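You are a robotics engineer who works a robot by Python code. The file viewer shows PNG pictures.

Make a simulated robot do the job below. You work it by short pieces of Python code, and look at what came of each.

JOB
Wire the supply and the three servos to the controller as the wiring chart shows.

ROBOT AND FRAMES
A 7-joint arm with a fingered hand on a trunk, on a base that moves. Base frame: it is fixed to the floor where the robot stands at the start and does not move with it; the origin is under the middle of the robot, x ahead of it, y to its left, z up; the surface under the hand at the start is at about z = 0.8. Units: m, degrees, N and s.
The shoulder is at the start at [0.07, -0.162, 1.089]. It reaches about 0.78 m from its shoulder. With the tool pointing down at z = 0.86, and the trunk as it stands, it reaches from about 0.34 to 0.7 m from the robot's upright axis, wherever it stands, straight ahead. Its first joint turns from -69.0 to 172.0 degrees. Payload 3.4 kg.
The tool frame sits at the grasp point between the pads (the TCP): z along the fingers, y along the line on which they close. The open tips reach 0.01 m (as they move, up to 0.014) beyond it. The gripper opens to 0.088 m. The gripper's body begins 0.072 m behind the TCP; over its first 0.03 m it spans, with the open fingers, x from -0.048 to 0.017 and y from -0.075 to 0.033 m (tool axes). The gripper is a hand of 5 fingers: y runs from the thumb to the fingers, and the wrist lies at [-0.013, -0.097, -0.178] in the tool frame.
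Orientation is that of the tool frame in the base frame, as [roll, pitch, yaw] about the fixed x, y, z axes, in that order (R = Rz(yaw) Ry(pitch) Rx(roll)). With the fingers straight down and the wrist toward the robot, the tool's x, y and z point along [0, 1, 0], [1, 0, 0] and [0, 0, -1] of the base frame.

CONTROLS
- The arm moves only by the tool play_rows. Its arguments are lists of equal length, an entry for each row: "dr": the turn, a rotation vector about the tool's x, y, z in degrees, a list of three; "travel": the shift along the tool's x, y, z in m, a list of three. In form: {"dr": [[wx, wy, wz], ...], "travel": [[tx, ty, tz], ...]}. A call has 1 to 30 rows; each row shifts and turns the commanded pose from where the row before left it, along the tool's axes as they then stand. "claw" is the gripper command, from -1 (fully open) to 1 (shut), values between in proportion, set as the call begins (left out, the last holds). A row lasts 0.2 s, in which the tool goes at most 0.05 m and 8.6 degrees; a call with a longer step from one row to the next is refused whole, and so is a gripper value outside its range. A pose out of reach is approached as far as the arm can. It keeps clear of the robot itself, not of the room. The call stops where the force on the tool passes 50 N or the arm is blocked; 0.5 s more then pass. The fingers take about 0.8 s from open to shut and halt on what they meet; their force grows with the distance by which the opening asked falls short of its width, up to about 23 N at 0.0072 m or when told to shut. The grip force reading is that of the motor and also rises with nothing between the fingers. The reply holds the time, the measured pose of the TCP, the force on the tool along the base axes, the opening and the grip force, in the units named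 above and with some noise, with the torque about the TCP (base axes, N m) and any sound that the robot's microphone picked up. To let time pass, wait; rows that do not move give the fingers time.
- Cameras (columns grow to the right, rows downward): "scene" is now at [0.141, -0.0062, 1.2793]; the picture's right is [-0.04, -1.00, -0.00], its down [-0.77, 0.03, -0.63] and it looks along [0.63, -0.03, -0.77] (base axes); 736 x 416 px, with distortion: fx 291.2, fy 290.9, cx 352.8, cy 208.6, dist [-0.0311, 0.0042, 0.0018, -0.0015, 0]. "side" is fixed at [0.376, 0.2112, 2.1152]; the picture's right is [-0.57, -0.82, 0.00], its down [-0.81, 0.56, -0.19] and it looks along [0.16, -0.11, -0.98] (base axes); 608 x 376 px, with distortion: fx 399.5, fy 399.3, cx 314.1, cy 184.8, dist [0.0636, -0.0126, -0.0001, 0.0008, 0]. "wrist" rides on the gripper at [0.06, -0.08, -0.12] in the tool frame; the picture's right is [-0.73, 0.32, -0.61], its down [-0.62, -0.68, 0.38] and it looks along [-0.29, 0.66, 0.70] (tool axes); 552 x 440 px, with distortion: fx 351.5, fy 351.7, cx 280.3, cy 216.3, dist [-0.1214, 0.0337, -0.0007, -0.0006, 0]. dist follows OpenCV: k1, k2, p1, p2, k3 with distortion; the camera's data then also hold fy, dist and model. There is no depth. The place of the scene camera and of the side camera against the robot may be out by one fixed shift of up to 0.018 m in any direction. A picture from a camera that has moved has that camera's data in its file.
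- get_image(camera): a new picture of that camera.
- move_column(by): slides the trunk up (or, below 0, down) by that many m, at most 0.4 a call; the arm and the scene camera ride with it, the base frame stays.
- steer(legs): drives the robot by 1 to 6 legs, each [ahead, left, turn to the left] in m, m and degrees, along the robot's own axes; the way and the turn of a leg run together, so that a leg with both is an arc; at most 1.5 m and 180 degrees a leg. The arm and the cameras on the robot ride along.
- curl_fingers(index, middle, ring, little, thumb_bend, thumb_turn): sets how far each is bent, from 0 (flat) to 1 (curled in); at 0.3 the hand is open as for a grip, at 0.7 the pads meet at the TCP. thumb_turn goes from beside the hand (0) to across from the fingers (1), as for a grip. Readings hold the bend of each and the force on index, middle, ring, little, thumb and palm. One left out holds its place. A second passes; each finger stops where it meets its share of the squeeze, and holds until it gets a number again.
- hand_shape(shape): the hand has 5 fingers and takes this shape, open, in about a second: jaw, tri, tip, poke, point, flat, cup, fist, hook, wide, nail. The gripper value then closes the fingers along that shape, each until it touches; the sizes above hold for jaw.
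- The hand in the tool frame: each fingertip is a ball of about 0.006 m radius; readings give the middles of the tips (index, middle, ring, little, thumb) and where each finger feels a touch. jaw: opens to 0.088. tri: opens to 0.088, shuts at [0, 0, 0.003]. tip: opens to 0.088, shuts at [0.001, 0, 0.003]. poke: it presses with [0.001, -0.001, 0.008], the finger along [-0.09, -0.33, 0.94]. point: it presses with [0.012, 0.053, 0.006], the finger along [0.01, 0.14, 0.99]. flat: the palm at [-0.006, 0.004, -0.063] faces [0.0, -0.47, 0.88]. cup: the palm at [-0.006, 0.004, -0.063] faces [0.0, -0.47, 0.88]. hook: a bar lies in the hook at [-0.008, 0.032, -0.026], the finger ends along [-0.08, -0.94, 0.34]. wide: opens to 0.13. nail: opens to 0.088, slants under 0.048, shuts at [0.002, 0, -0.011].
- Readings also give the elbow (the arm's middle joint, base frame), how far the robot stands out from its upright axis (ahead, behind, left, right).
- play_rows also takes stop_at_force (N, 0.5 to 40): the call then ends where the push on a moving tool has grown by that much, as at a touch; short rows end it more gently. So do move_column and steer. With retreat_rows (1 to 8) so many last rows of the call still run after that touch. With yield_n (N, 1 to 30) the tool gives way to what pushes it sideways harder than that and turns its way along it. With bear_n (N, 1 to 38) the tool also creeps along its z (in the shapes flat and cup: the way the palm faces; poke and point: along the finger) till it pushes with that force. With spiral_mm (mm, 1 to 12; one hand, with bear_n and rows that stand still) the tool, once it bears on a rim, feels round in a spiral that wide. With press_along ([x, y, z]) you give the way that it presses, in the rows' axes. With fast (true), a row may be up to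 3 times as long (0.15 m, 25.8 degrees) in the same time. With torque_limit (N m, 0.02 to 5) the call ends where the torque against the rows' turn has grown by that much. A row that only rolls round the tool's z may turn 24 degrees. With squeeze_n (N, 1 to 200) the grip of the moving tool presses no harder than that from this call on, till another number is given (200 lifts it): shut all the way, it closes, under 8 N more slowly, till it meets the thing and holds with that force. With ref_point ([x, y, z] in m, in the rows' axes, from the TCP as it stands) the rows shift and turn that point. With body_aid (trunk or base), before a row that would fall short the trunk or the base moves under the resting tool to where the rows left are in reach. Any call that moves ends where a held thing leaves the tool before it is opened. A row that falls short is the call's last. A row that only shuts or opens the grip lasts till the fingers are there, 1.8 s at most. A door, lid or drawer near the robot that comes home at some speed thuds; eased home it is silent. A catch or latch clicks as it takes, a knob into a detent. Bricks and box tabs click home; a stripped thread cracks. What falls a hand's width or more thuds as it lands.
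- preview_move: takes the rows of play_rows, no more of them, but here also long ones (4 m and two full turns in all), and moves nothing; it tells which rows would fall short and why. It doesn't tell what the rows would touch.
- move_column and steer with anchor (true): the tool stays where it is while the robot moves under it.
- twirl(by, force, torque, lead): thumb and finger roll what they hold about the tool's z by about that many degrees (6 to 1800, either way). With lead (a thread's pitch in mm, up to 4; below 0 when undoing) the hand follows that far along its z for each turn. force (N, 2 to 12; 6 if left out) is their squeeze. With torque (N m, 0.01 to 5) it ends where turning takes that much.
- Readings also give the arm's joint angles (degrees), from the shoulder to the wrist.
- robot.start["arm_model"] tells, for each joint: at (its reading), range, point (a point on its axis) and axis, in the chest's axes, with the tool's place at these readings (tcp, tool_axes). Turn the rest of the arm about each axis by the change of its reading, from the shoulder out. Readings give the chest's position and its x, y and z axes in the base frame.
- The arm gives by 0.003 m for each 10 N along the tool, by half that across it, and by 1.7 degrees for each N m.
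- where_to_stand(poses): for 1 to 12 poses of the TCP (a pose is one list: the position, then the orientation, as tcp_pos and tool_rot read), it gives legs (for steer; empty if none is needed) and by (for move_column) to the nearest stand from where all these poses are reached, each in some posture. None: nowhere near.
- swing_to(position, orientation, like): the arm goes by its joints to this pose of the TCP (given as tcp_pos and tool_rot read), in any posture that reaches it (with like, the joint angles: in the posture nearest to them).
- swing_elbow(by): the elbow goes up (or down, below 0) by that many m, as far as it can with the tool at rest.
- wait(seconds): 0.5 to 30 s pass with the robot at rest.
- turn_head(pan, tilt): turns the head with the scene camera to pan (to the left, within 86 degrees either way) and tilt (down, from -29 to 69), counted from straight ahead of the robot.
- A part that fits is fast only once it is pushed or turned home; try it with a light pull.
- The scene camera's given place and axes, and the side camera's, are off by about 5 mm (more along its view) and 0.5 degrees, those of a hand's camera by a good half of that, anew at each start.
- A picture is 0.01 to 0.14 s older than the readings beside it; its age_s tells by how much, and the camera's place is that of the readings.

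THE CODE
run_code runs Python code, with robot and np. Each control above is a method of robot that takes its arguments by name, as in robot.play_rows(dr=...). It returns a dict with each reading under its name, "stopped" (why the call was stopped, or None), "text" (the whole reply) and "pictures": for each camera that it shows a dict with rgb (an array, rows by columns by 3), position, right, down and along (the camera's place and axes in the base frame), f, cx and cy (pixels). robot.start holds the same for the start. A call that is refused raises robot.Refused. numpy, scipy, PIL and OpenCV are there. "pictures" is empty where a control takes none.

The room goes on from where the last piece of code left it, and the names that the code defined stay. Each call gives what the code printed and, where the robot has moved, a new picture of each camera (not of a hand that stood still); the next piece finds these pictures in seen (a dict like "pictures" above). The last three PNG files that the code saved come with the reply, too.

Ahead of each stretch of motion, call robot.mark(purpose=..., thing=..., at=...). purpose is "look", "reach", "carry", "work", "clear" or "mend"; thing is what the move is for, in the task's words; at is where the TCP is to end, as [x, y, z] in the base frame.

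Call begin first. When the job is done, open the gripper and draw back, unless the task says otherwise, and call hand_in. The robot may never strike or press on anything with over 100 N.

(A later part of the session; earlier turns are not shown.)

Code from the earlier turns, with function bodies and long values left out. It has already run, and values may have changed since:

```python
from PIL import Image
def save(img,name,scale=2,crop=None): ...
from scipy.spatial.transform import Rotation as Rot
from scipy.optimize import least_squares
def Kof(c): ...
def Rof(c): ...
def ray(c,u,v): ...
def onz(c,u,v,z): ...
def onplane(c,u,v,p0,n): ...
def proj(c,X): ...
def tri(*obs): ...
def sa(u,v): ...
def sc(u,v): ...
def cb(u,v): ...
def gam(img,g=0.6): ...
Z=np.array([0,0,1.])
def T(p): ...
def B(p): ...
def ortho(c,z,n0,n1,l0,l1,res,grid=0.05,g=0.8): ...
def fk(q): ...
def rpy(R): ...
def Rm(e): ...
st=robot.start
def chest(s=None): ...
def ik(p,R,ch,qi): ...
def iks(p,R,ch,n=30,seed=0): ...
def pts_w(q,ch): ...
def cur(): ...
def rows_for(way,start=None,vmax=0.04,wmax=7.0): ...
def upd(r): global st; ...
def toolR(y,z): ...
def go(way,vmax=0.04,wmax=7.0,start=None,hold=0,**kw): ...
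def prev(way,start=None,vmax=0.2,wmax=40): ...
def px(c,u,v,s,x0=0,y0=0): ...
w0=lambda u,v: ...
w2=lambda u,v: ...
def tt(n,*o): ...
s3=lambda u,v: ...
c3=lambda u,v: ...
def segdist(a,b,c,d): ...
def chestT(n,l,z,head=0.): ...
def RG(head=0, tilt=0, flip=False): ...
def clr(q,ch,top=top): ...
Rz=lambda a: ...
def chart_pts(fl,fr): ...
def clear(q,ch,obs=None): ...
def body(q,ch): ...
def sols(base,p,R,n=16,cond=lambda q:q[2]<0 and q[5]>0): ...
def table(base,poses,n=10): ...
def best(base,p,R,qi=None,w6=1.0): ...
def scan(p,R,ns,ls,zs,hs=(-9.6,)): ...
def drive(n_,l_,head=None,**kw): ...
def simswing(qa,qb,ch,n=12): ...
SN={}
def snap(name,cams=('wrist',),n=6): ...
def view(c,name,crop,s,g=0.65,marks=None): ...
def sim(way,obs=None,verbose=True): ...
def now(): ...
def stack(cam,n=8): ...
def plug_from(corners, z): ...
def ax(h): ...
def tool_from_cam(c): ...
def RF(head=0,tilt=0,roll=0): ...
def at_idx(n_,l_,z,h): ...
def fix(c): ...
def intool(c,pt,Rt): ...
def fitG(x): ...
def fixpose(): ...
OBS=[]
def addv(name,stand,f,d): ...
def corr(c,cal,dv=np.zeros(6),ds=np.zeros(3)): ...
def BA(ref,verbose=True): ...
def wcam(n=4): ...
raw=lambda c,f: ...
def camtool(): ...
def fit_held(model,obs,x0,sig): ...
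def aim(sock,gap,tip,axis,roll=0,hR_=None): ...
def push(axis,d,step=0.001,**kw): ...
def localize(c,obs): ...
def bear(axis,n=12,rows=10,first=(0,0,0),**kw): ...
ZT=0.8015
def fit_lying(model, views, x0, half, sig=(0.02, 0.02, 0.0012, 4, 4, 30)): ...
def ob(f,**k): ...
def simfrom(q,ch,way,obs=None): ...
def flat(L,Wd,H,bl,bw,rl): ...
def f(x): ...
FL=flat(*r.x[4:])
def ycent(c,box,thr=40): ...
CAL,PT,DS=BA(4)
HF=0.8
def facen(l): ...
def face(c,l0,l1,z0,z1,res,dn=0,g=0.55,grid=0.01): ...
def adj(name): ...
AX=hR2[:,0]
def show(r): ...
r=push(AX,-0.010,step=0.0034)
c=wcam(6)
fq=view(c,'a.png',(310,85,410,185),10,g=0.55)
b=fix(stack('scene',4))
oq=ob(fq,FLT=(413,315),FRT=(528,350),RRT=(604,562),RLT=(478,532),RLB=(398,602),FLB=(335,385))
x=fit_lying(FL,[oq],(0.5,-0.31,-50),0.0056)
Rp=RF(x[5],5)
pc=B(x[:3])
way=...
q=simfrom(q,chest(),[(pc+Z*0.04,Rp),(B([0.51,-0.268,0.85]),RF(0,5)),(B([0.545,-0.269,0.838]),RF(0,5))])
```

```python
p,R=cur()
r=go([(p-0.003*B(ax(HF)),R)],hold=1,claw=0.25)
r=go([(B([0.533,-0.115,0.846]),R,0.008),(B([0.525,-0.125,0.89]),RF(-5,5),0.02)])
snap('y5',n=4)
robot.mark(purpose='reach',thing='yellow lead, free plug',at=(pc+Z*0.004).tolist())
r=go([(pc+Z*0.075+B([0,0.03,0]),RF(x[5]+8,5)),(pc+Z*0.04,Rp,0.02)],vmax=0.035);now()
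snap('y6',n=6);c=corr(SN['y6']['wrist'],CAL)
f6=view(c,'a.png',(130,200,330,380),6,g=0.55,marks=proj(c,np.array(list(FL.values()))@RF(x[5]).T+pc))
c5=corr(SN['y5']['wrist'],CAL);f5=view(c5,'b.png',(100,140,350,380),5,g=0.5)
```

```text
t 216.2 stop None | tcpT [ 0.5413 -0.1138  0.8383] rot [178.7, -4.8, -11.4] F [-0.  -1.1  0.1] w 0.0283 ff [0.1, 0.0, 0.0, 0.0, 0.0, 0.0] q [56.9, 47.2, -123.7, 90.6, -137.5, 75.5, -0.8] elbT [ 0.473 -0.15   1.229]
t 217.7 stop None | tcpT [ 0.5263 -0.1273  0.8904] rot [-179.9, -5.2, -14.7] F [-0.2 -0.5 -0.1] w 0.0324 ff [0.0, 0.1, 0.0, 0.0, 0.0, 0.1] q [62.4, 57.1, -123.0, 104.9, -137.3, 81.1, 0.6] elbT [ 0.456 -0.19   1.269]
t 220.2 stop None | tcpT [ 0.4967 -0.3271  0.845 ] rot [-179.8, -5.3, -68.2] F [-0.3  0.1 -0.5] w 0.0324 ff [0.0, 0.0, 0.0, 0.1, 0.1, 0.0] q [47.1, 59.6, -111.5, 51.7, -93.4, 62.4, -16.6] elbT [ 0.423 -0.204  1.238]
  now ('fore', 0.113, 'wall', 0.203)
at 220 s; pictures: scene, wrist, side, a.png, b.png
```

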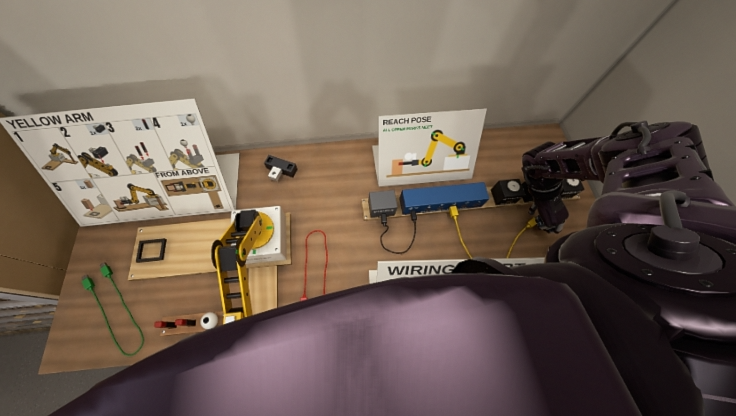

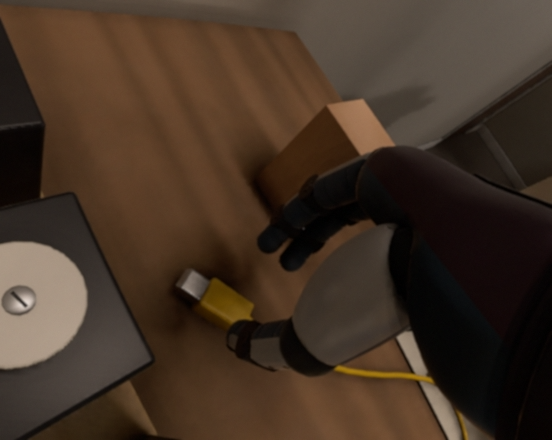

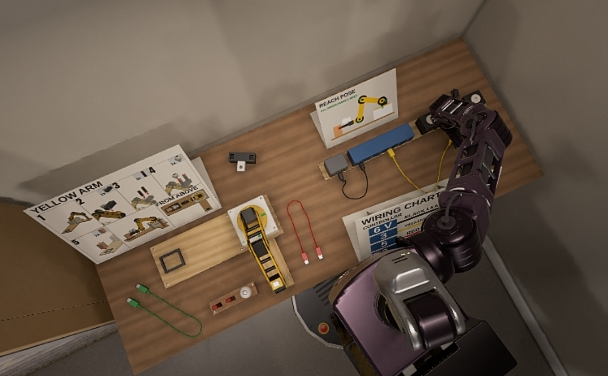

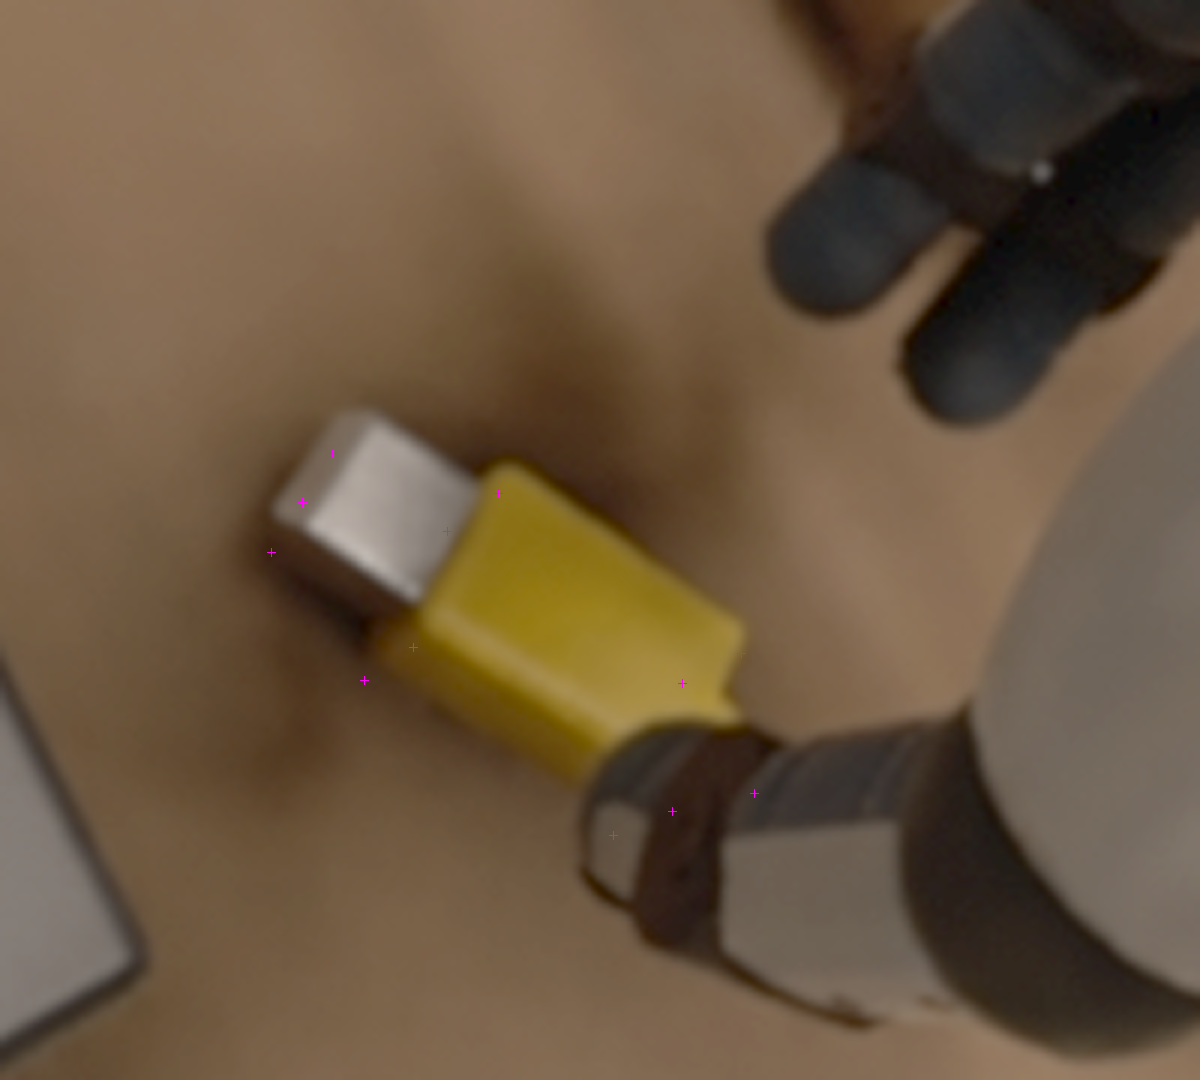

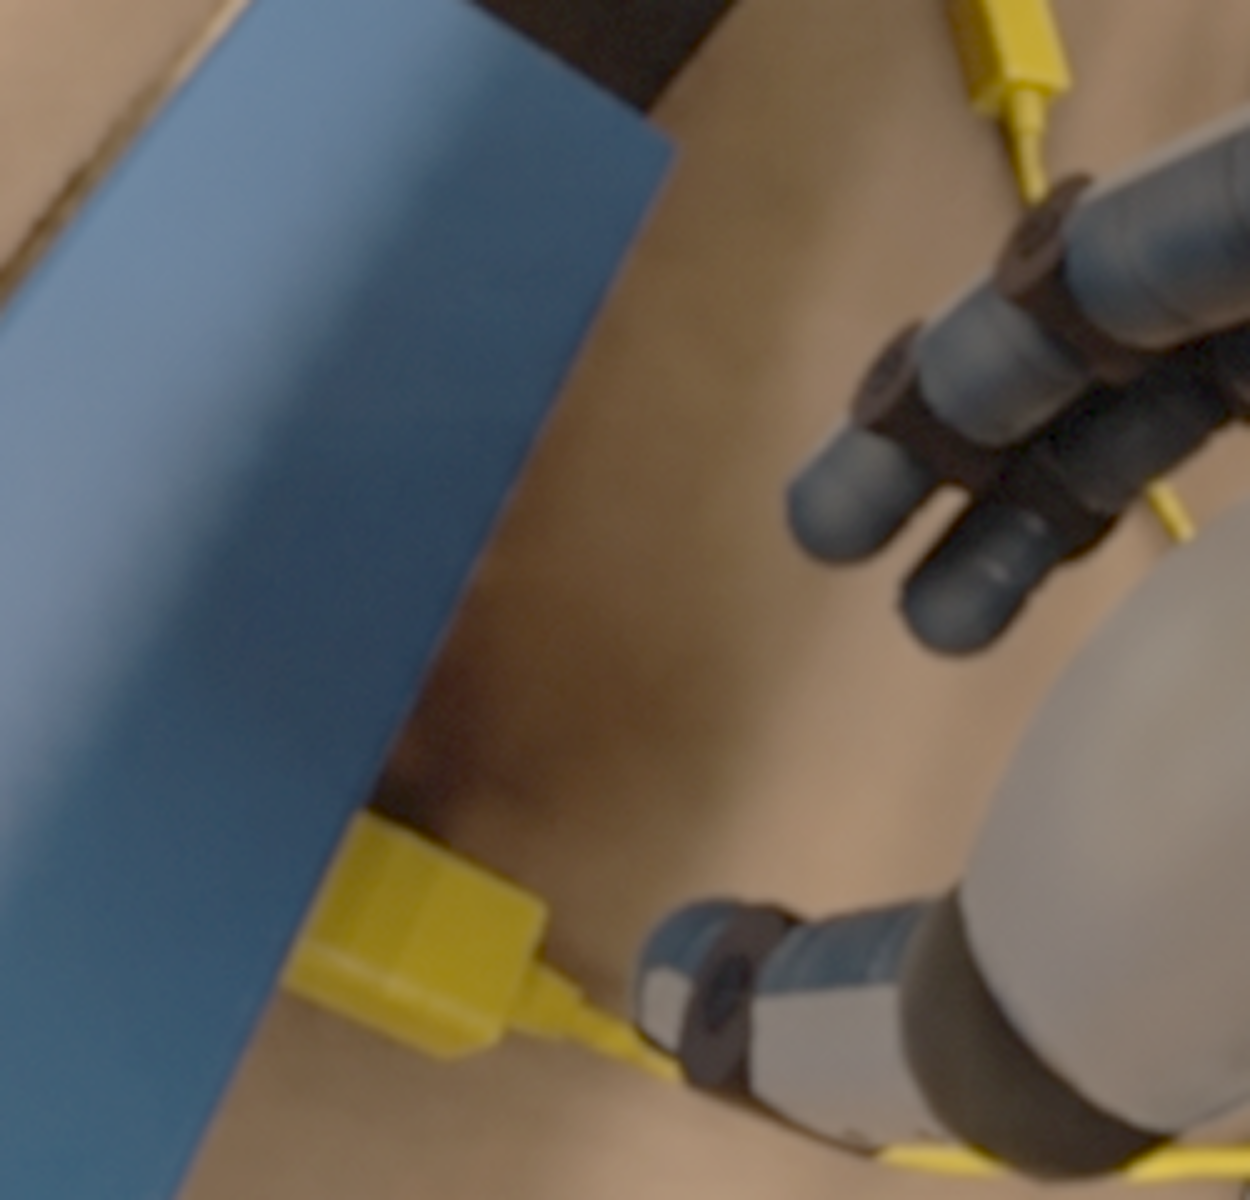

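```python
o5=ob(f5,RRT=(548,905),RLT=(500,1040),RLB=(447,1062))
xs=fit_lying(FL,[o5],(0.5428,-0.111,0.8),0.8355-ZT,sig=(.002,.002,.002,2,2,2))
o6=ob(f6,FRT=(505,455),RRT=(750,630),FLT=(418,612),FLB=(368,650))
x=fit_lying(FL,[o6],(0.5,-0.327,-58),0.0056)
Rp=RF(x[5]+1,5);pc=B([x[0],x[1],0.8075])
pg=pc-Rp@np.array([0.0028,-0.001,0.0045]);print(T(pg))
ct=camtool();Rt=Rof(c)@Rof(ct).T;pt=c['position']-Rt@ct['position'];print(T(pt))
r=go([(pg+Z*0.008,Rp,0.012),(pg+Z*0.001,Rp,0.004)],start=(pt,Rt))
c=wcam(4);f2=view(c,'a.png',(170,200,330,360),6,g=0.5);now()
```

```text
lying [ 0.5438 -0.113   0.8359  0.6645  0.5747  0.9825] res [-0.1 -0.1 -1.2  0.9  1.4 -0.2]
lying [  0.4981  -0.3292   0.8074   0.2461  -0.6796 -59.8125] res [ 0.1  1.2 -0.7 -0.4  0.  -0.1  0.4 -0.6]
[ 0.4956 -0.327   0.8117]
[ 0.4964 -0.3266  0.8456]
t 221.5 stop None | tcpT [ 0.4981 -0.3264  0.8131] rot [-179.9, -5.0, -68.6] F [-0.7  0.3  0.3] w 0.0324 ff [0.0, 0.0, 0.0, 0.0, 0.0, 0.0] q [40.6, 51.0, -108.7, 35.3, -87.5, 60.5, -24.6] elbT [ 0.423 -0.172  1.196]
  now ('fore', 0.091, 'wall', 0.204)
at 222 s; pictures: scene, wrist, side, a.png
```

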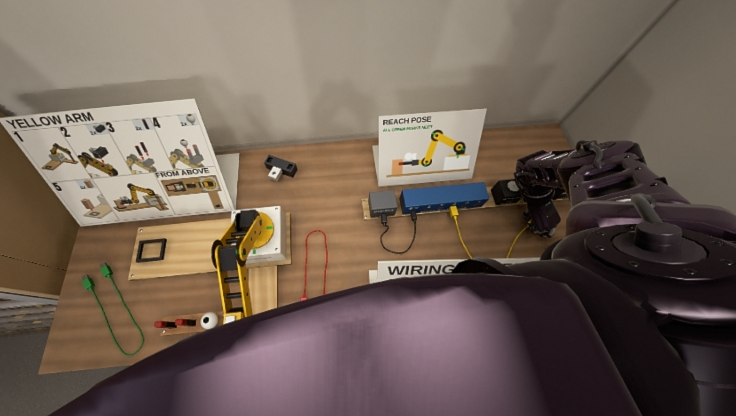

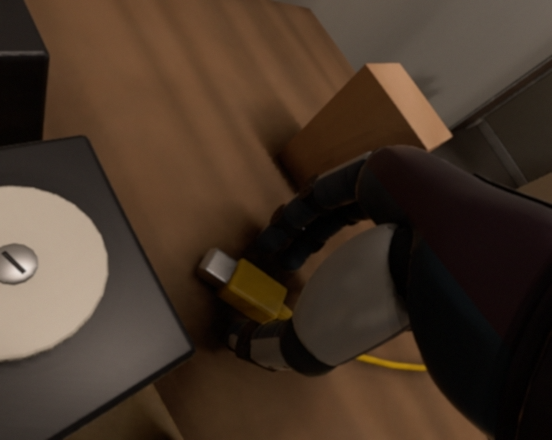

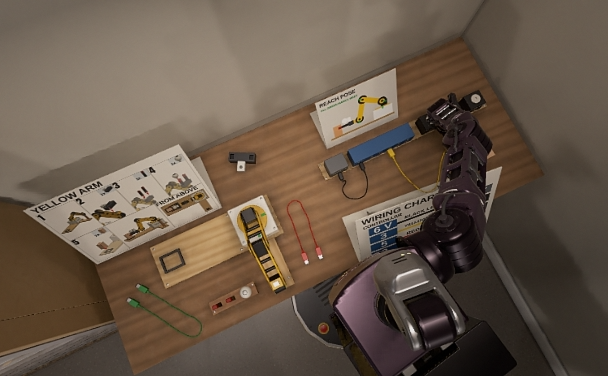

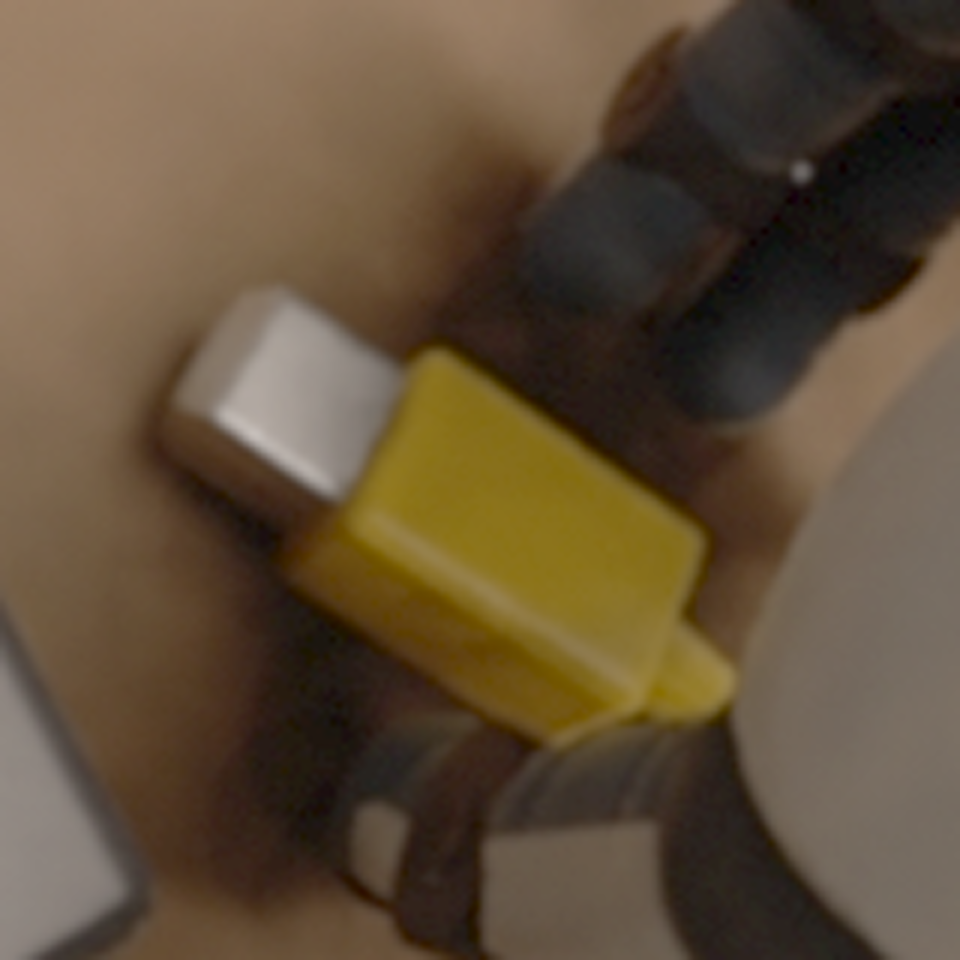

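```python
def inhand(o,x0):
    x2=fit_lying(FL,[o],x0,0.0056);c=o[0];ct=camtool();Rt=Rof(c)@Rof(ct).T;pt=c['position']-Rt@ct['position']
    d=Rt.T@(B(x2[:3])-pt);print('tcp by cam',T(pt),'plug in tool',d,(Rt.T@RF(x2[5]))[:,0]);return d,pt,Rt
d,pt,Rt=inhand(ob(f2,FRT=(435,340),RRT=(712,535),FLT=(345,522),FLB=(282,572),RLT=(632,705),RLB=(555,750)),(0.498,-0.329,-60))
e=d-np.array([0.0025,-0.001,0.0048]);print(e)
if np.abs(e).max()<0.004:
    r=robot.play_rows(dr=[[0,0,0]]*5,travel=[e.tolist()]+[[0,0,0]]*4,claw=1,squeeze_n=14);upd(r);print(r['fingertips'])
c=wcam(4);f2=view(c,'a.png',(170,200,330,360),6,g=0.5)
```

```text
lying [  0.5007  -0.328    0.8069   0.1015  -0.0606 -58.7001] res [-0.4  1.  -0.8  0.1 -0.1 -0.5 -0.8 -1.3  1.4  1.3  0.8 -0.6]
tcp by cam [ 0.4974 -0.3264  0.8125] plug in tool [ 0.0026 -0.002   0.0059] [ 0.9961 -0.0047  0.0876]
[ 0.0001 -0.001   0.0011]
t 223.0 stop None | tcpT [ 0.4991 -0.3267  0.812 ] rot [180.0, -5.1, -68.6] F [ 0.2  0.4 -0.7] w 0.009 ff [7.0, 5.8, 0.1, 0.1, 12.8, 0.0] q [40.3, 50.3, -108.5, 33.8, -87.1, 60.5, -25.4] elbT [ 0.424 -0.166  1.193]
[[0.0074, 0.0107, 0.0039], [-0.0072, 0.0112, 0.0036], [-0.0204, -0.0057, -0.0491], [-0.0303, -0.0078, -0.0549], [-0.0005, -0.0126, 0.0033]]
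at 223 s; pictures: scene, wrist, side, a.png
```

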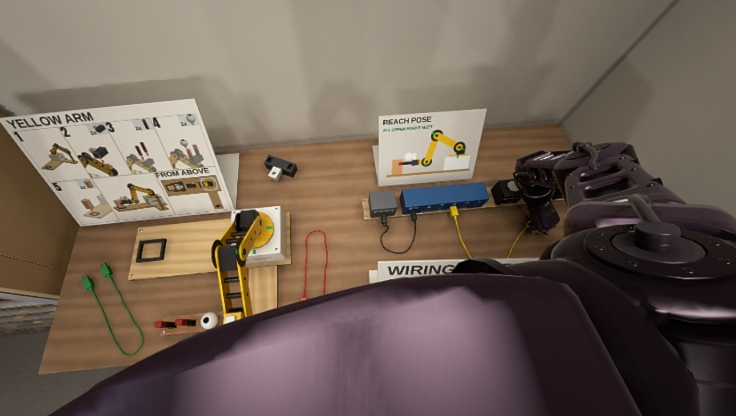

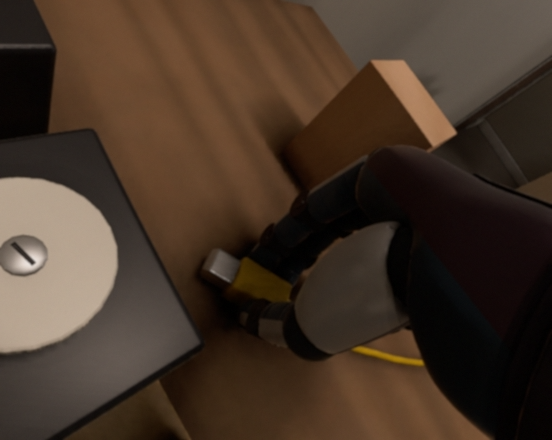

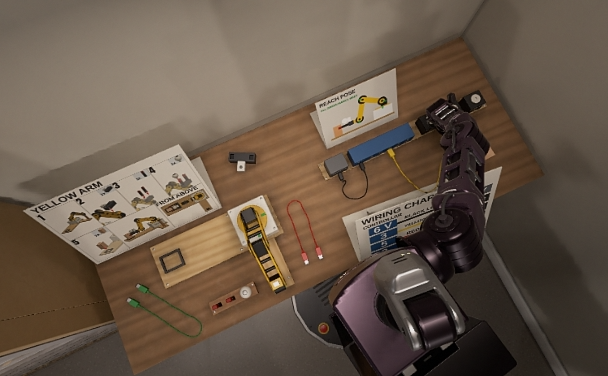

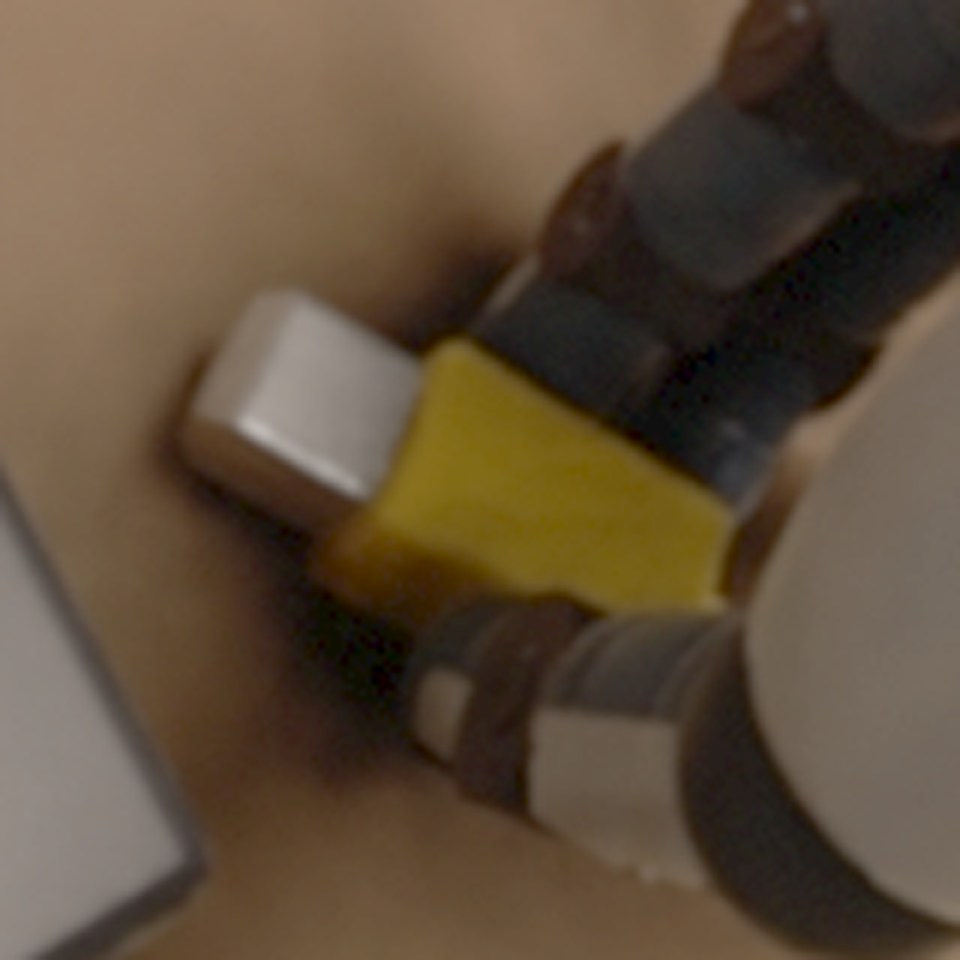

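```python
hp,hR=fit_held(FL,ob(f2,FRT=(452,332),RRT=(738,515),FLT=(368,512),FLB=(310,562))[1],[0.002,-0.001,0.004,0,-5,0],np.array([.003,.0005,.002,5,5,5]))
im=face(adj('y2'),-0.47,-0.19,0.805,0.872,0.00022,g=0.5)
im2=face(adj('y2'),-0.47,-0.19,0.805,0.872,0.00022,g=0.5,grid=1)
Image.fromarray(np.vstack([im,im2])).save('a.png')
print([ (k,list(v.keys())) for k,v in SN.items()])
for V in OBS:
    c_=corr(V[2],CAL);u=proj(c_,[PT['aFL'],PT['dFR']]);print(V[0],T(c_['position']).round(3),u.round(0).tolist())
for k,v in SN.items():
    if 'wrist' in v:
        c_=corr(v['wrist'],CAL);u=proj(c_,[PT['aFL'],PT['dFR']]);print(k,T(c_['position']).round(3),u.round(0).tolist())
```

```text
held [ 0.0018 -0.001   0.0036 -0.1135 -7.8084 -1.6517] res [ 0.1  0.5  0.1 -0.1  0.2 -0.1 -0.5 -0.2 -0.1  0.1 -0.2 -0.  -0.6 -0.3]
  tip [ 0.0272 -0.0017  0.0071] axis [ 0.9903 -0.0286  0.1359]
[('top', ['wrist', 'scene', 'st']), ('blk_pre', ['wrist', 'scene', 'st']), ('blk_pre2', ['wrist', 'st']), ('blk_dn', ['wrist', 'st']), ('blk_g', ['wrist', 'st']), ('blk_up', ['wrist', 'scene', 'side', 'st']), ('blk_c1', ['wrist', 'st']), ('blk_c2', ['wrist', 'scene', 'side', 'st']), ('blk_c3', ['wrist', 'scene', 'st']), ('blk_c4', ['wrist', 'scene', 'st']), ('blk_r', ['wrist', 'scene', 'st']), ('blk_r2', ['wrist', 'st']), ('blk_r3', ['scene', 'side', 'st']), ('blk_n', ['wrist', 'st']), ('blk_n2', ['wrist', 'st']), ('blk_G', ['wrist', 'st']), ('blk_G2', ['wrist', 'st']), ('blk_h', ['wrist', 'scene', 'side', 'st']), ('blk_l', ['wrist', 'scene', 'side', 'st']), ('blk_l2', ['wrist', 'scene', 'side', 'st']), ('blk_rel', ['wrist', 'st']), ('blk_v1', ['wrist', 'st']), ('blk_v2', ['wrist', 'st']), ('sup_a', ['wrist', 'st']), ('sup_b', ['wrist', 'st']), ('F_a', ['wrist', 'scene', 'st']), ('F_b', ['wrist', 'st']), ('v6_a',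 ['wrist', 'st']), ('blk_done', ['wrist', 'scene', 'st']), ('y0', ['wrist', 'st']), ('y1', ['wrist', 'st']), ('y2', ['wrist', 'st']), ('y3', ['wrist', 'st']), ('y4', ['wrist', 'st']), ('y5', ['wrist', 'st']), ('y6', ['wrist', 'st'])]
W [ 0.454 -0.05   1.207] [[245.0, 424.0], [372.0, 525.0]]
W2 [0.492 0.047 1.24 ] [[356.0, 322.0], [447.0, 392.0]]
W3 [0.446 0.042 1.183] [[405.0, 300.0], [496.0, 381.0]]
c2 [0.592 0.127 1.228] [[401.0, 36.0], [468.0, -53.0]]
c3 [0.518 0.114 0.96 ] [[419.0, 88.0], [462.0, 76.0]]
h [ 0.465 -0.201  1.165] [[85.0, 521.0], [-50723.0, 90799.0]]
v1 [0.594 0.079 0.994] [[3654.0, 175.0], [1024.0, 220.0]]
v2 [0.653 0.262 0.965] [[419.0, 72.0], [431.0, 39.0]]
up [ 0.545 -0.399  1.224] [[-43.0, 487.0], [136.0, 254.0]]
rel [0.511 0.103 0.928] [[516.0, -531.0], [448.0, -302.0]]
sup_a [0.536 0.153 0.971] [[342.0, -8.0], [372.0, -39.0]]
v6_a [0.577 0.075 0.957] [[355.0, 20.0], [384.0, -25.0]]
y2 [ 0.452 -0.28   1.3  ] [[51.0, 378.0], [244.0, 362.0]]
y3 [ 0.525 -0.018  1.019] [[328.0, 123.0], [421.0, 71.0]]
top [0.534 0.034 1.282] [[306.0, 356.0], [395.0, 434.0]]
blk_pre [ 0.504 -0.408  1.14 ] [[-1141.0, 2354.0], [-121.0, 317.0]]
blk_pre2 [ 0.46  -0.461  0.982] [[25722.0, -70174.0], [-1042950.0, 321894.0]]
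blk_dn [ 0.455 -0.464  0.931] [[837.0, -2137.0], [22933.0, -5927.0]]
blk_g [ 0.459 -0.46   0.931] [[898.0, -2421.0], [44819.0, -10386.0]]
blk_up [ 0.545 -0.399  1.224] [[-43.0, 487.0], [136.0, 254.0]]
blk_c1 [0.593 0.025 1.226] [[362.0, 89.0], [440.0, -15.0]]
blk_c2 [0.592 0.127 1.228] [[401.0, 36.0], [468.0, -53.0]]
blk_c3 [0.518 0.114 0.96 ] [[419.0, 88.0], [462.0, 76.0]]
blk_c4 [ 0.554 -0.056  0.949] [[216.0, -32.0], [274.0, -123.0]]
blk_r [ 0.565 -0.178  0.996] [[-156.0, 215.0], [-144859.0, -87174.0]]
blk_r2 [ 0.598 -0.193  0.947] [[33.0, 108.0], [-27531.0, -27620.0]]
blk_n [0.556 0.102 0.975] [[183.0, -129.0], [209.0, -199.0]]
blk_n2 [0.568 0.097 0.972] [[311.0, -14.0], [342.0, -60.0]]
blk_G [ 0.526 -0.183  0.97 ] [[-9281.0, 3345.0], [23357.0, 5349.0]]
blk_G2 [ 0.533 -0.156  0.942] [[-128917.0, 20982.0], [214533.0, 53657.0]]
blk_h [ 0.465 -0.201  1.165] [[85.0, 521.0], [-50723.0, 90799.0]]
blk_l [0.429 0.02  0.949] [[-232387688.0, -908205651.0], [-2167.0, -13422.0]]
blk_l2 [0.513 0.097 0.956] [[614.0, -612.0], [488.0, -280.0]]
blk_rel [0.511 0.103 0.928] [[516.0, -531.0], [448.0, -302.0]]
blk_v1 [0.594 0.079 0.994] [[3654.0, 175.0], [1024.0, 220.0]]
blk_v2 [0.653 0.262 0.965] [[419.0, 72.0], [431.0, 39.0]]
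sup_a [0.536 0.153 0.971] [[342.0, -8.0], [372.0, -39.0]]
sup_b [0.569 0.147 0.972] [[351.0, -3.0], [370.0, -44.0]]
F_a [0.584 0.082 0.99 ] [[234.0, -52.0], [258.0, -125.0]]
F_b [0.607 0.01  0.962] [[48.0, -197.0], [-154.0, -702.0]]
v6_a [0.577 0.075 0.957] [[355.0, 20.0], [384.0, -25.0]]
blk_done [0.534 0.038 1.046] [[225.0, 57.0], [285.0, -14.0]]
y0 [ 0.637 -0.194  1.107] [[183.0, 482.0], [367.0, 309.0]]
y1 [ 0.665 -0.215  0.976] [[-958.0, 6104.0], [597.0, 615.0]]
y2 [ 0.452 -0.28   1.3  ] [[51.0, 378.0], [244.0, 362.0]]
y3 [ 0.525 -0.018  1.019] [[328.0, 123.0], [421.0, 71.0]]
y4 [ 0.565 -0.034  0.964] [[296.0, 60.0], [345.0, -17.0]]
y5 [ 0.581 -0.056  1.015] [[256.0, 129.0], [314.0, 16.0]]
y6 [ 0.586 -0.327  0.971] [[295.0, 635.0], [-11.0, 8.0]]
at 223 s; pictures: a.png
```

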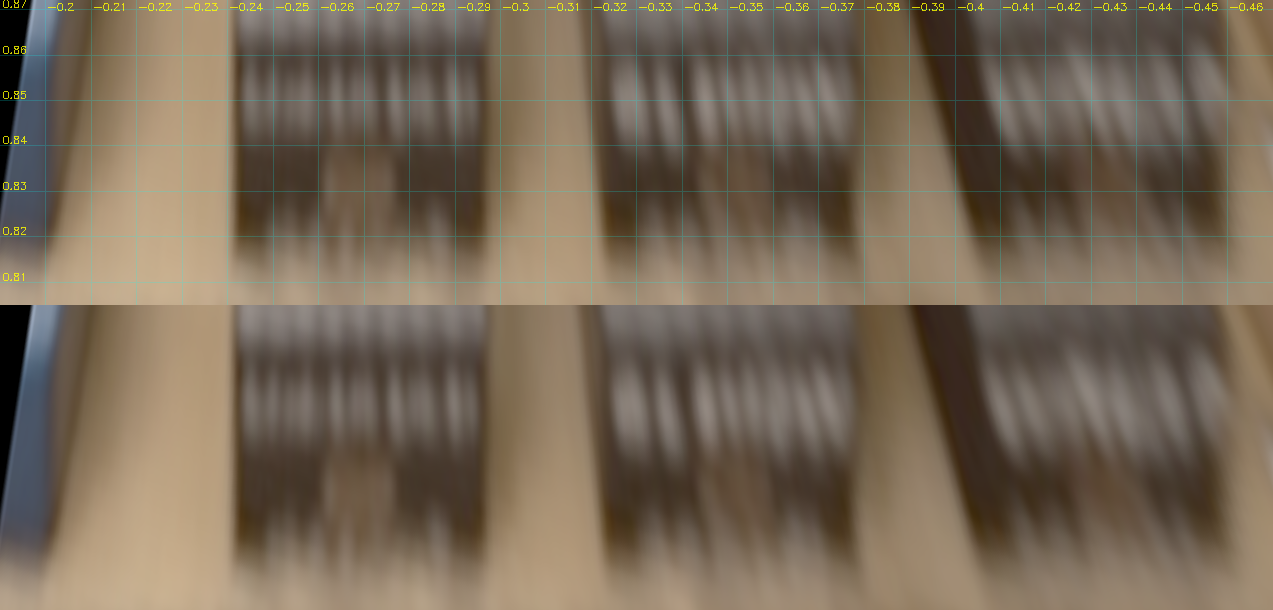

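```python
SA=B([0.5579,-0.2694,0.8362]);SB=B([0.5587,-0.3510,0.8362]);SD=B([0.5597,-0.4332,0.8362])
hR2=Rot.from_euler('xyz',[0.5,-6.3,-1.8],degrees=True).as_matrix();tip=hp+hR2@np.array(FL['tip']);print(tip)
p,R=aim(SA,0.014,tip,hR2[:,0],hR_=hR2);print(T(p))
robot.mark(purpose='carry',thing='yellow lead to SHOULDER',at=p.tolist())
p0,R0=cur()
way=[(p0+Z*0.02,R0,0.012),(B([0.503,-0.295,0.846]),RF(-25,6)),(p-0.006*B(ax(HF))+Z*0.003,R,0.015),(p,R,0.005)]
q=sim(way);r=go(way);now()
snap('y7',n=8);c=SN['y7']['wrist'];cc=corr(c,CAL)
ks=['aFL','aFR','aBR','h1','h2','h3','bBL','bFL','bFR','bBR','dBL','dFR','dFL','dBR']
print({k:v for k,v in zip(ks,proj(cc,[PT[k] for k in ks]).round(0).tolist())})
f7=view(c,'a.png',(0,0,340,340),3.6,g=0.55,marks=proj(cc,[PT[k] for k in ks]))
f7b=view(c,'b.png',(170,220,310,330),8,g=0.5)
```

```text
[ 0.0273 -0.0018  0.0064]
[ 0.516  -0.2709  0.8396]
  sim [ 0.499 -0.327  0.832] [  44.   55. -110.   43.  -90.   62.  -21.] [ 0.43 -0.19  1.22] ('fore', 0.104, 'wall', 0.202)
  sim [ 0.503 -0.295  0.846] [  51.   65. -118.   76. -126.   57.  -10.] [ 0.41 -0.22  1.26] ('fore2', 0.097, 'wall', 0.218)
  sim [ 0.51  -0.271  0.843] [  51.   66. -122.   85. -149.   56.   -9.] [ 0.4  -0.23  1.26] ('fore2', 0.07, 'wall', 0.232)
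  sim [ 0.516 -0.271  0.84 ] [  51.   65. -122.   83. -148.   55.  -10.] [ 0.41 -0.22  1.26] ('fore2', 0.075, 'wall', 0.232)
  worst ('fore2', 0.07) wall 0.202
t 226.2 stop None | tcpT [ 0.5155 -0.2717  0.8414] rot [180.0, -6.1, -10.3] F [-0.5  0.   0.2] w 0.0086 ff [7.0, 6.5, 0.0, 0.0, 13.6, 0.0] q [53.7, 65.1, -126.2, 84.0, -147.0, 54.6, -8.8] elbT [ 0.412 -0.22   1.264]
  now ('fore2', 0.077, 'wall', 0.233)
{'aFL': [165.0, 268.0], 'aFR': [237.0, 159.0], 'aBR': [133.0, 87.0], 'h1': [152.0, 153.0], 'h2': [245.0, 54.0], 'h3': [292.0, 8.0], 'bBL': [169.0, 60.0], 'bFL': [256.0, 129.0], 'bFR': [293.0, 76.0], 'bBR': [221.0, 20.0], 'dBL': [240.0, 8.0], 'dFR': [322.0, 30.0], 'dFL': [301.0, 60.0], 'dBR': [270.0, -14.0]}
at 226 s; pictures: scene, wrist, side, a.png, b.png
```

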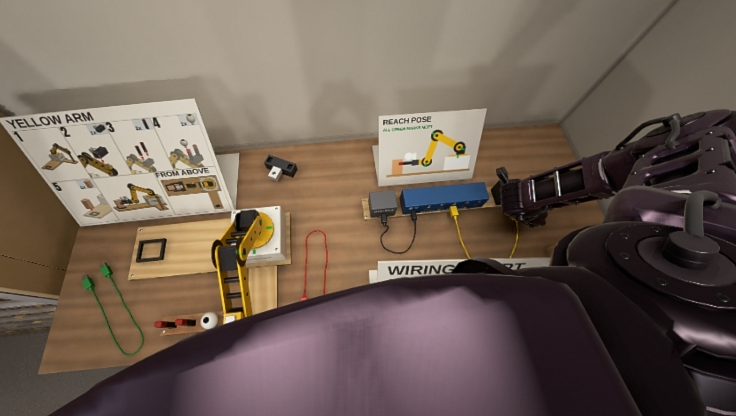

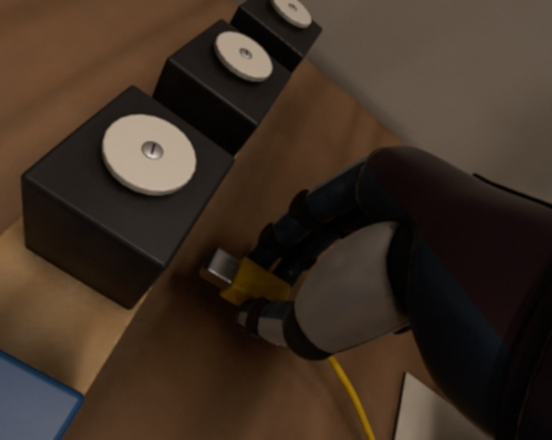

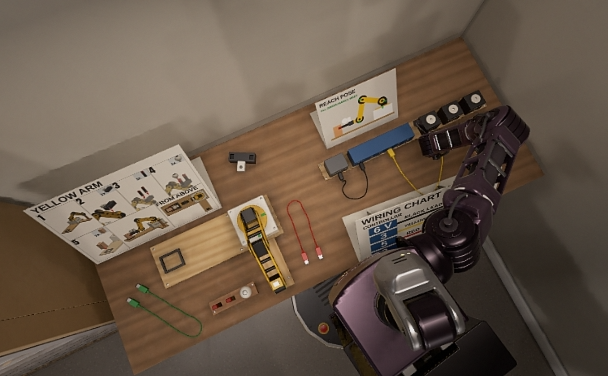

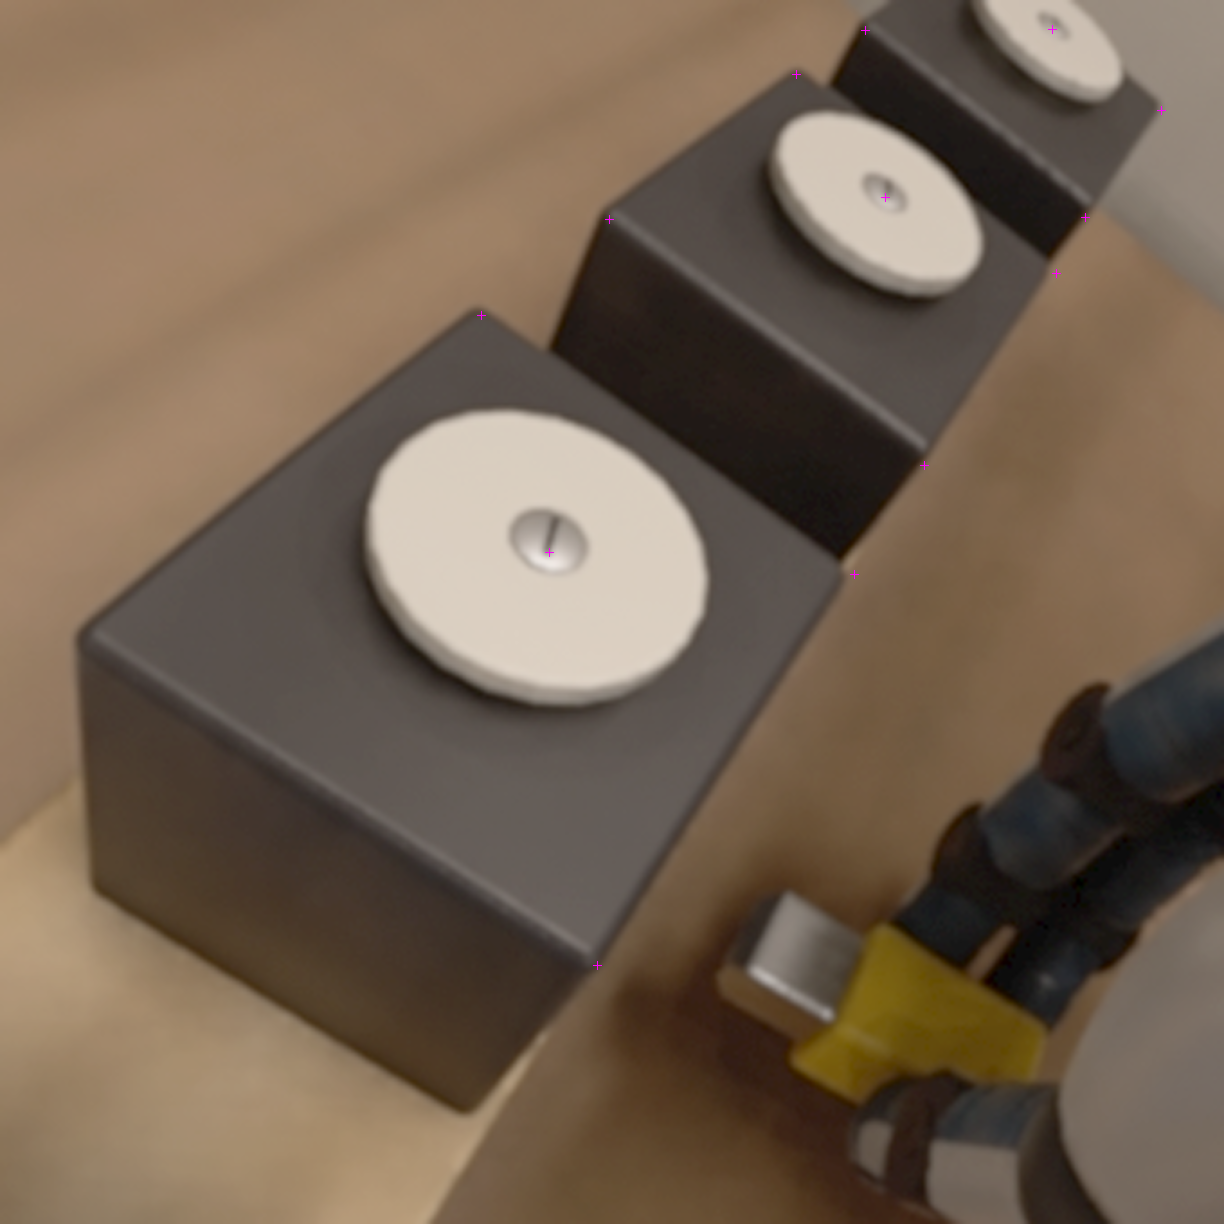

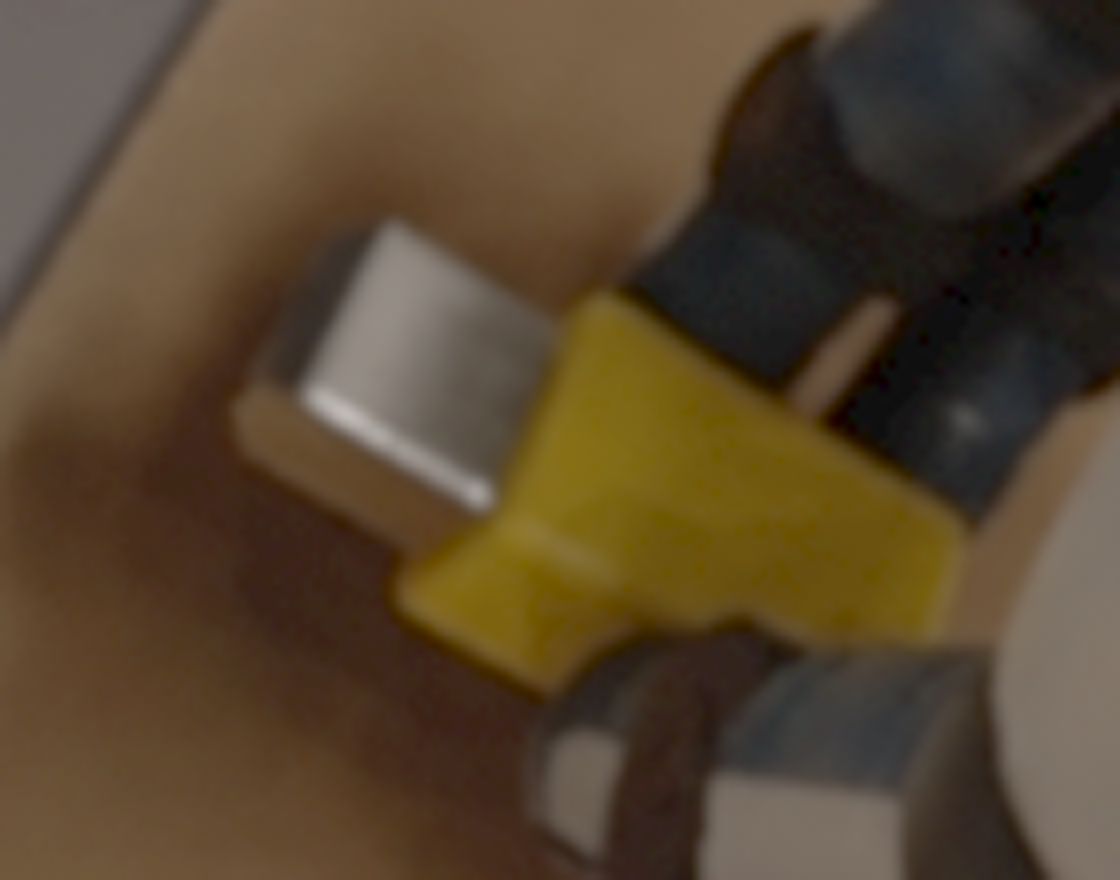

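```python
addv('y7',4,f7,dict(aBL=(82,632),aBR=(480,305),aFL=(594,962),aFR=(848,570),aFLb=(468,1117),h1=(551,536),bBL=(607,210),bBR=(797,66),bFL=(927,453),bFR=(1052,264),h2=(886,189),dBL=(864,22),dFL=(1088,208),dFR=(1165,104),h3=(1053,24)))
CAL,PT,DS=BA(4,verbose=False);print(CAL*[1e3,1e3,1e3,57.3,57.3,57.3])
for k in ['aBL','aBR','aFL','aFR','aFLb','h1','bFL','bFR','h2','dFL','dFR','h3','cFR','cFL','s2','s3','s5']: print(k,T(PT[k]).round(4))
# blade corners from the lying view
c6=corr(SN['y6']['wrist'],CAL);g6=lambda u,v:px(c6,u,v,6,130,200)
o6=ob(g6,FRT=(505,455),RRT=(750,630),FLT=(418,612),FLB=(368,650));x6=fit_lying(FL,[o6],(0.5,-0.327,-58),0.0056)
R6=RF(x6[5],x6[4],x6[3]);p6=B(x6[:3])
def fb(v):
    P=np.array([(v[0],-v[1],-v[2]),(v[0],v[1],-v[2])]);return (proj(c6,P@R6.T+p6)-np.array([g6(306,527)[1:],g6(374,410)[1:]])).ravel()
rb=least_squares(fb,[0.023,0.0055,0.003],x_scale=0.001);print(rb.x,rb.fun)
FL['bTL']=(rb.x[0],-rb.x[1],-rb.x[2]);FL['bTR']=(rb.x[0],rb.x[1],-rb.x[2])
oh=ob(f7b,FRT=(592,278),RRT=(975,525),FLT=(492,520),FLB=(388,598),bTL=(300,397),bTR=(393,215))[1]
hp,hR=fit_held(FL,oh,[0.002,-0.001,0.004,0,-6,-1.5],np.array([.003,.0005,.002,3,3,3]))
```

```text
[ 1.2717 -1.6561  1.8908  0.0887  0.1813  0.0457]
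aBL [ 0.6057 -0.2406  0.8657]
aBR [ 0.6066 -0.2965  0.8653]
aFL [ 0.558  -0.2416  0.8647]
aFR [ 0.5584 -0.2971  0.8656]
aFLb [ 0.5581 -0.2407  0.8145]
h1 [ 0.5824 -0.2691  0.8739]
bFL [ 0.5585 -0.3226  0.8651]
bFR [ 0.5592 -0.3785  0.8662]
h2 [ 0.5834 -0.3513  0.8741]
dFL [ 0.5598 -0.4054  0.8641]
dFR [ 0.5597 -0.4598  0.8661]
h3 [ 0.5844 -0.4326  0.8743]
cFR [ 0.5569 -0.2017  0.8636]
cFL [0.5543 0.0171 0.8635]
s2 [ 0.5544 -0.0784  0.8355]
s3 [ 0.5546 -0.111   0.8353]
s5 [ 0.5555 -0.1767  0.8349]
lying [  0.4982  -0.3292   0.8074   0.2429  -0.6376 -59.7838] res [ 0.1  1.2 -0.6 -0.4  0.  -0.1  0.4 -0.6]
[0.024  0.006  0.0031] [-0.4576 -0.2966  0.4769  0.3103]
held [ 0.0023 -0.0012  0.004   1.5107 -5.7125 -2.5177] res [ 0.4  0.9 -0.5 -0.1 -0.2  0.1  1.3 -1.3 -0.3 -0.1 -0.4  0.2  0.1 -0.5  0.   0.5  0.1 -0.3]
  tip [ 0.0279 -0.0024  0.0066] axis [ 0.9941 -0.0437  0.0995]
at 226 s; pictures: none, as the robot has not moved
```

```python
def loc_from(name):
    V=[v for v in OBS if v[0]==name][0];return localize(corr(V[2],CAL),{k:v for k,v in V[3].items() if k in PT})
SA=B([0.5582,-0.2693,0.8364])
pl,Rl=loc_from('y7');tip=hp+hR@np.array(FL['tip']);AX=hR[:,0]
print('tip now',T(pl+Rl@tip),'axis',T(Rl@AX))
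p1,R1=aim(SA,0.007,tip,AX,hR_=hR);print(T(p1-pl))
robot.mark(purpose='work',thing='yellow lead into SHOULDER',at=aim(SA,-0.0125,tip,AX,hR_=hR)[0].tolist())
r=go([(p1,R1)],start=(pl,Rl),vmax=0.004)
r=push(AX,0.019,stop_at_force=6)
p,R=fixpose();print('tip',T(p+R@tip),T(r['wrist_force']),r['wrist_torque'])
c=wcam(4);f_=view(c,'b.png',(200,220,320,340),8,g=0.45)
```

```text
loc [-0.2  0.  -0.5] [-0.01 -0.   -0.01] rms 0.27
tip now [ 0.5442 -0.2682  0.8364] axis [0.9996 0.0269 0.005 ]
[ 0.007  -0.0007  0.0001]
t 226.9 stop None | tcpT [ 0.5228 -0.27    0.8418] rot [178.8, -5.9, -11.1] F [ 0.6  0.2 -0.2] w 0.0082 ff [7.8, 5.9, 0.1, 0.0, 13.8, 0.0] q [54.0, 63.7, -125.8, 82.5, -145.2, 55.8, -9.7] elbT [ 0.42  -0.215  1.261]
t 231.2 stop stopped in row 19: the force on the tool changed by as much as was asked; the commanded pose now lies on the row's line, as far along as the tool got | tcpT [ 0.5362 -0.2719  0.8409] rot [178.8, -5.6, -11.2] F [-2.4  0.8 -1.9] w 0.0081 ff [7.0, 6.4, 0.1, 0.0, 14.0, 0.0] q [54.5, 62.5, -125.2, 79.7, -142.7, 55.0, -12.5] elbT [ 0.424 -0.21   1.261]
[[0.0081, 0.0061, 0.0044], [-0.0073, 0.0069, 0.0028], None, None, [0.0008, -0.0086, 0.0032]] None None
tip [ 0.5644 -0.2701  0.837 ] [-2.3699  0.8145 -1.9   ] [0.02, 0.05, 0.03]
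at 231 s; pictures: scene, wrist, side, b.png
```

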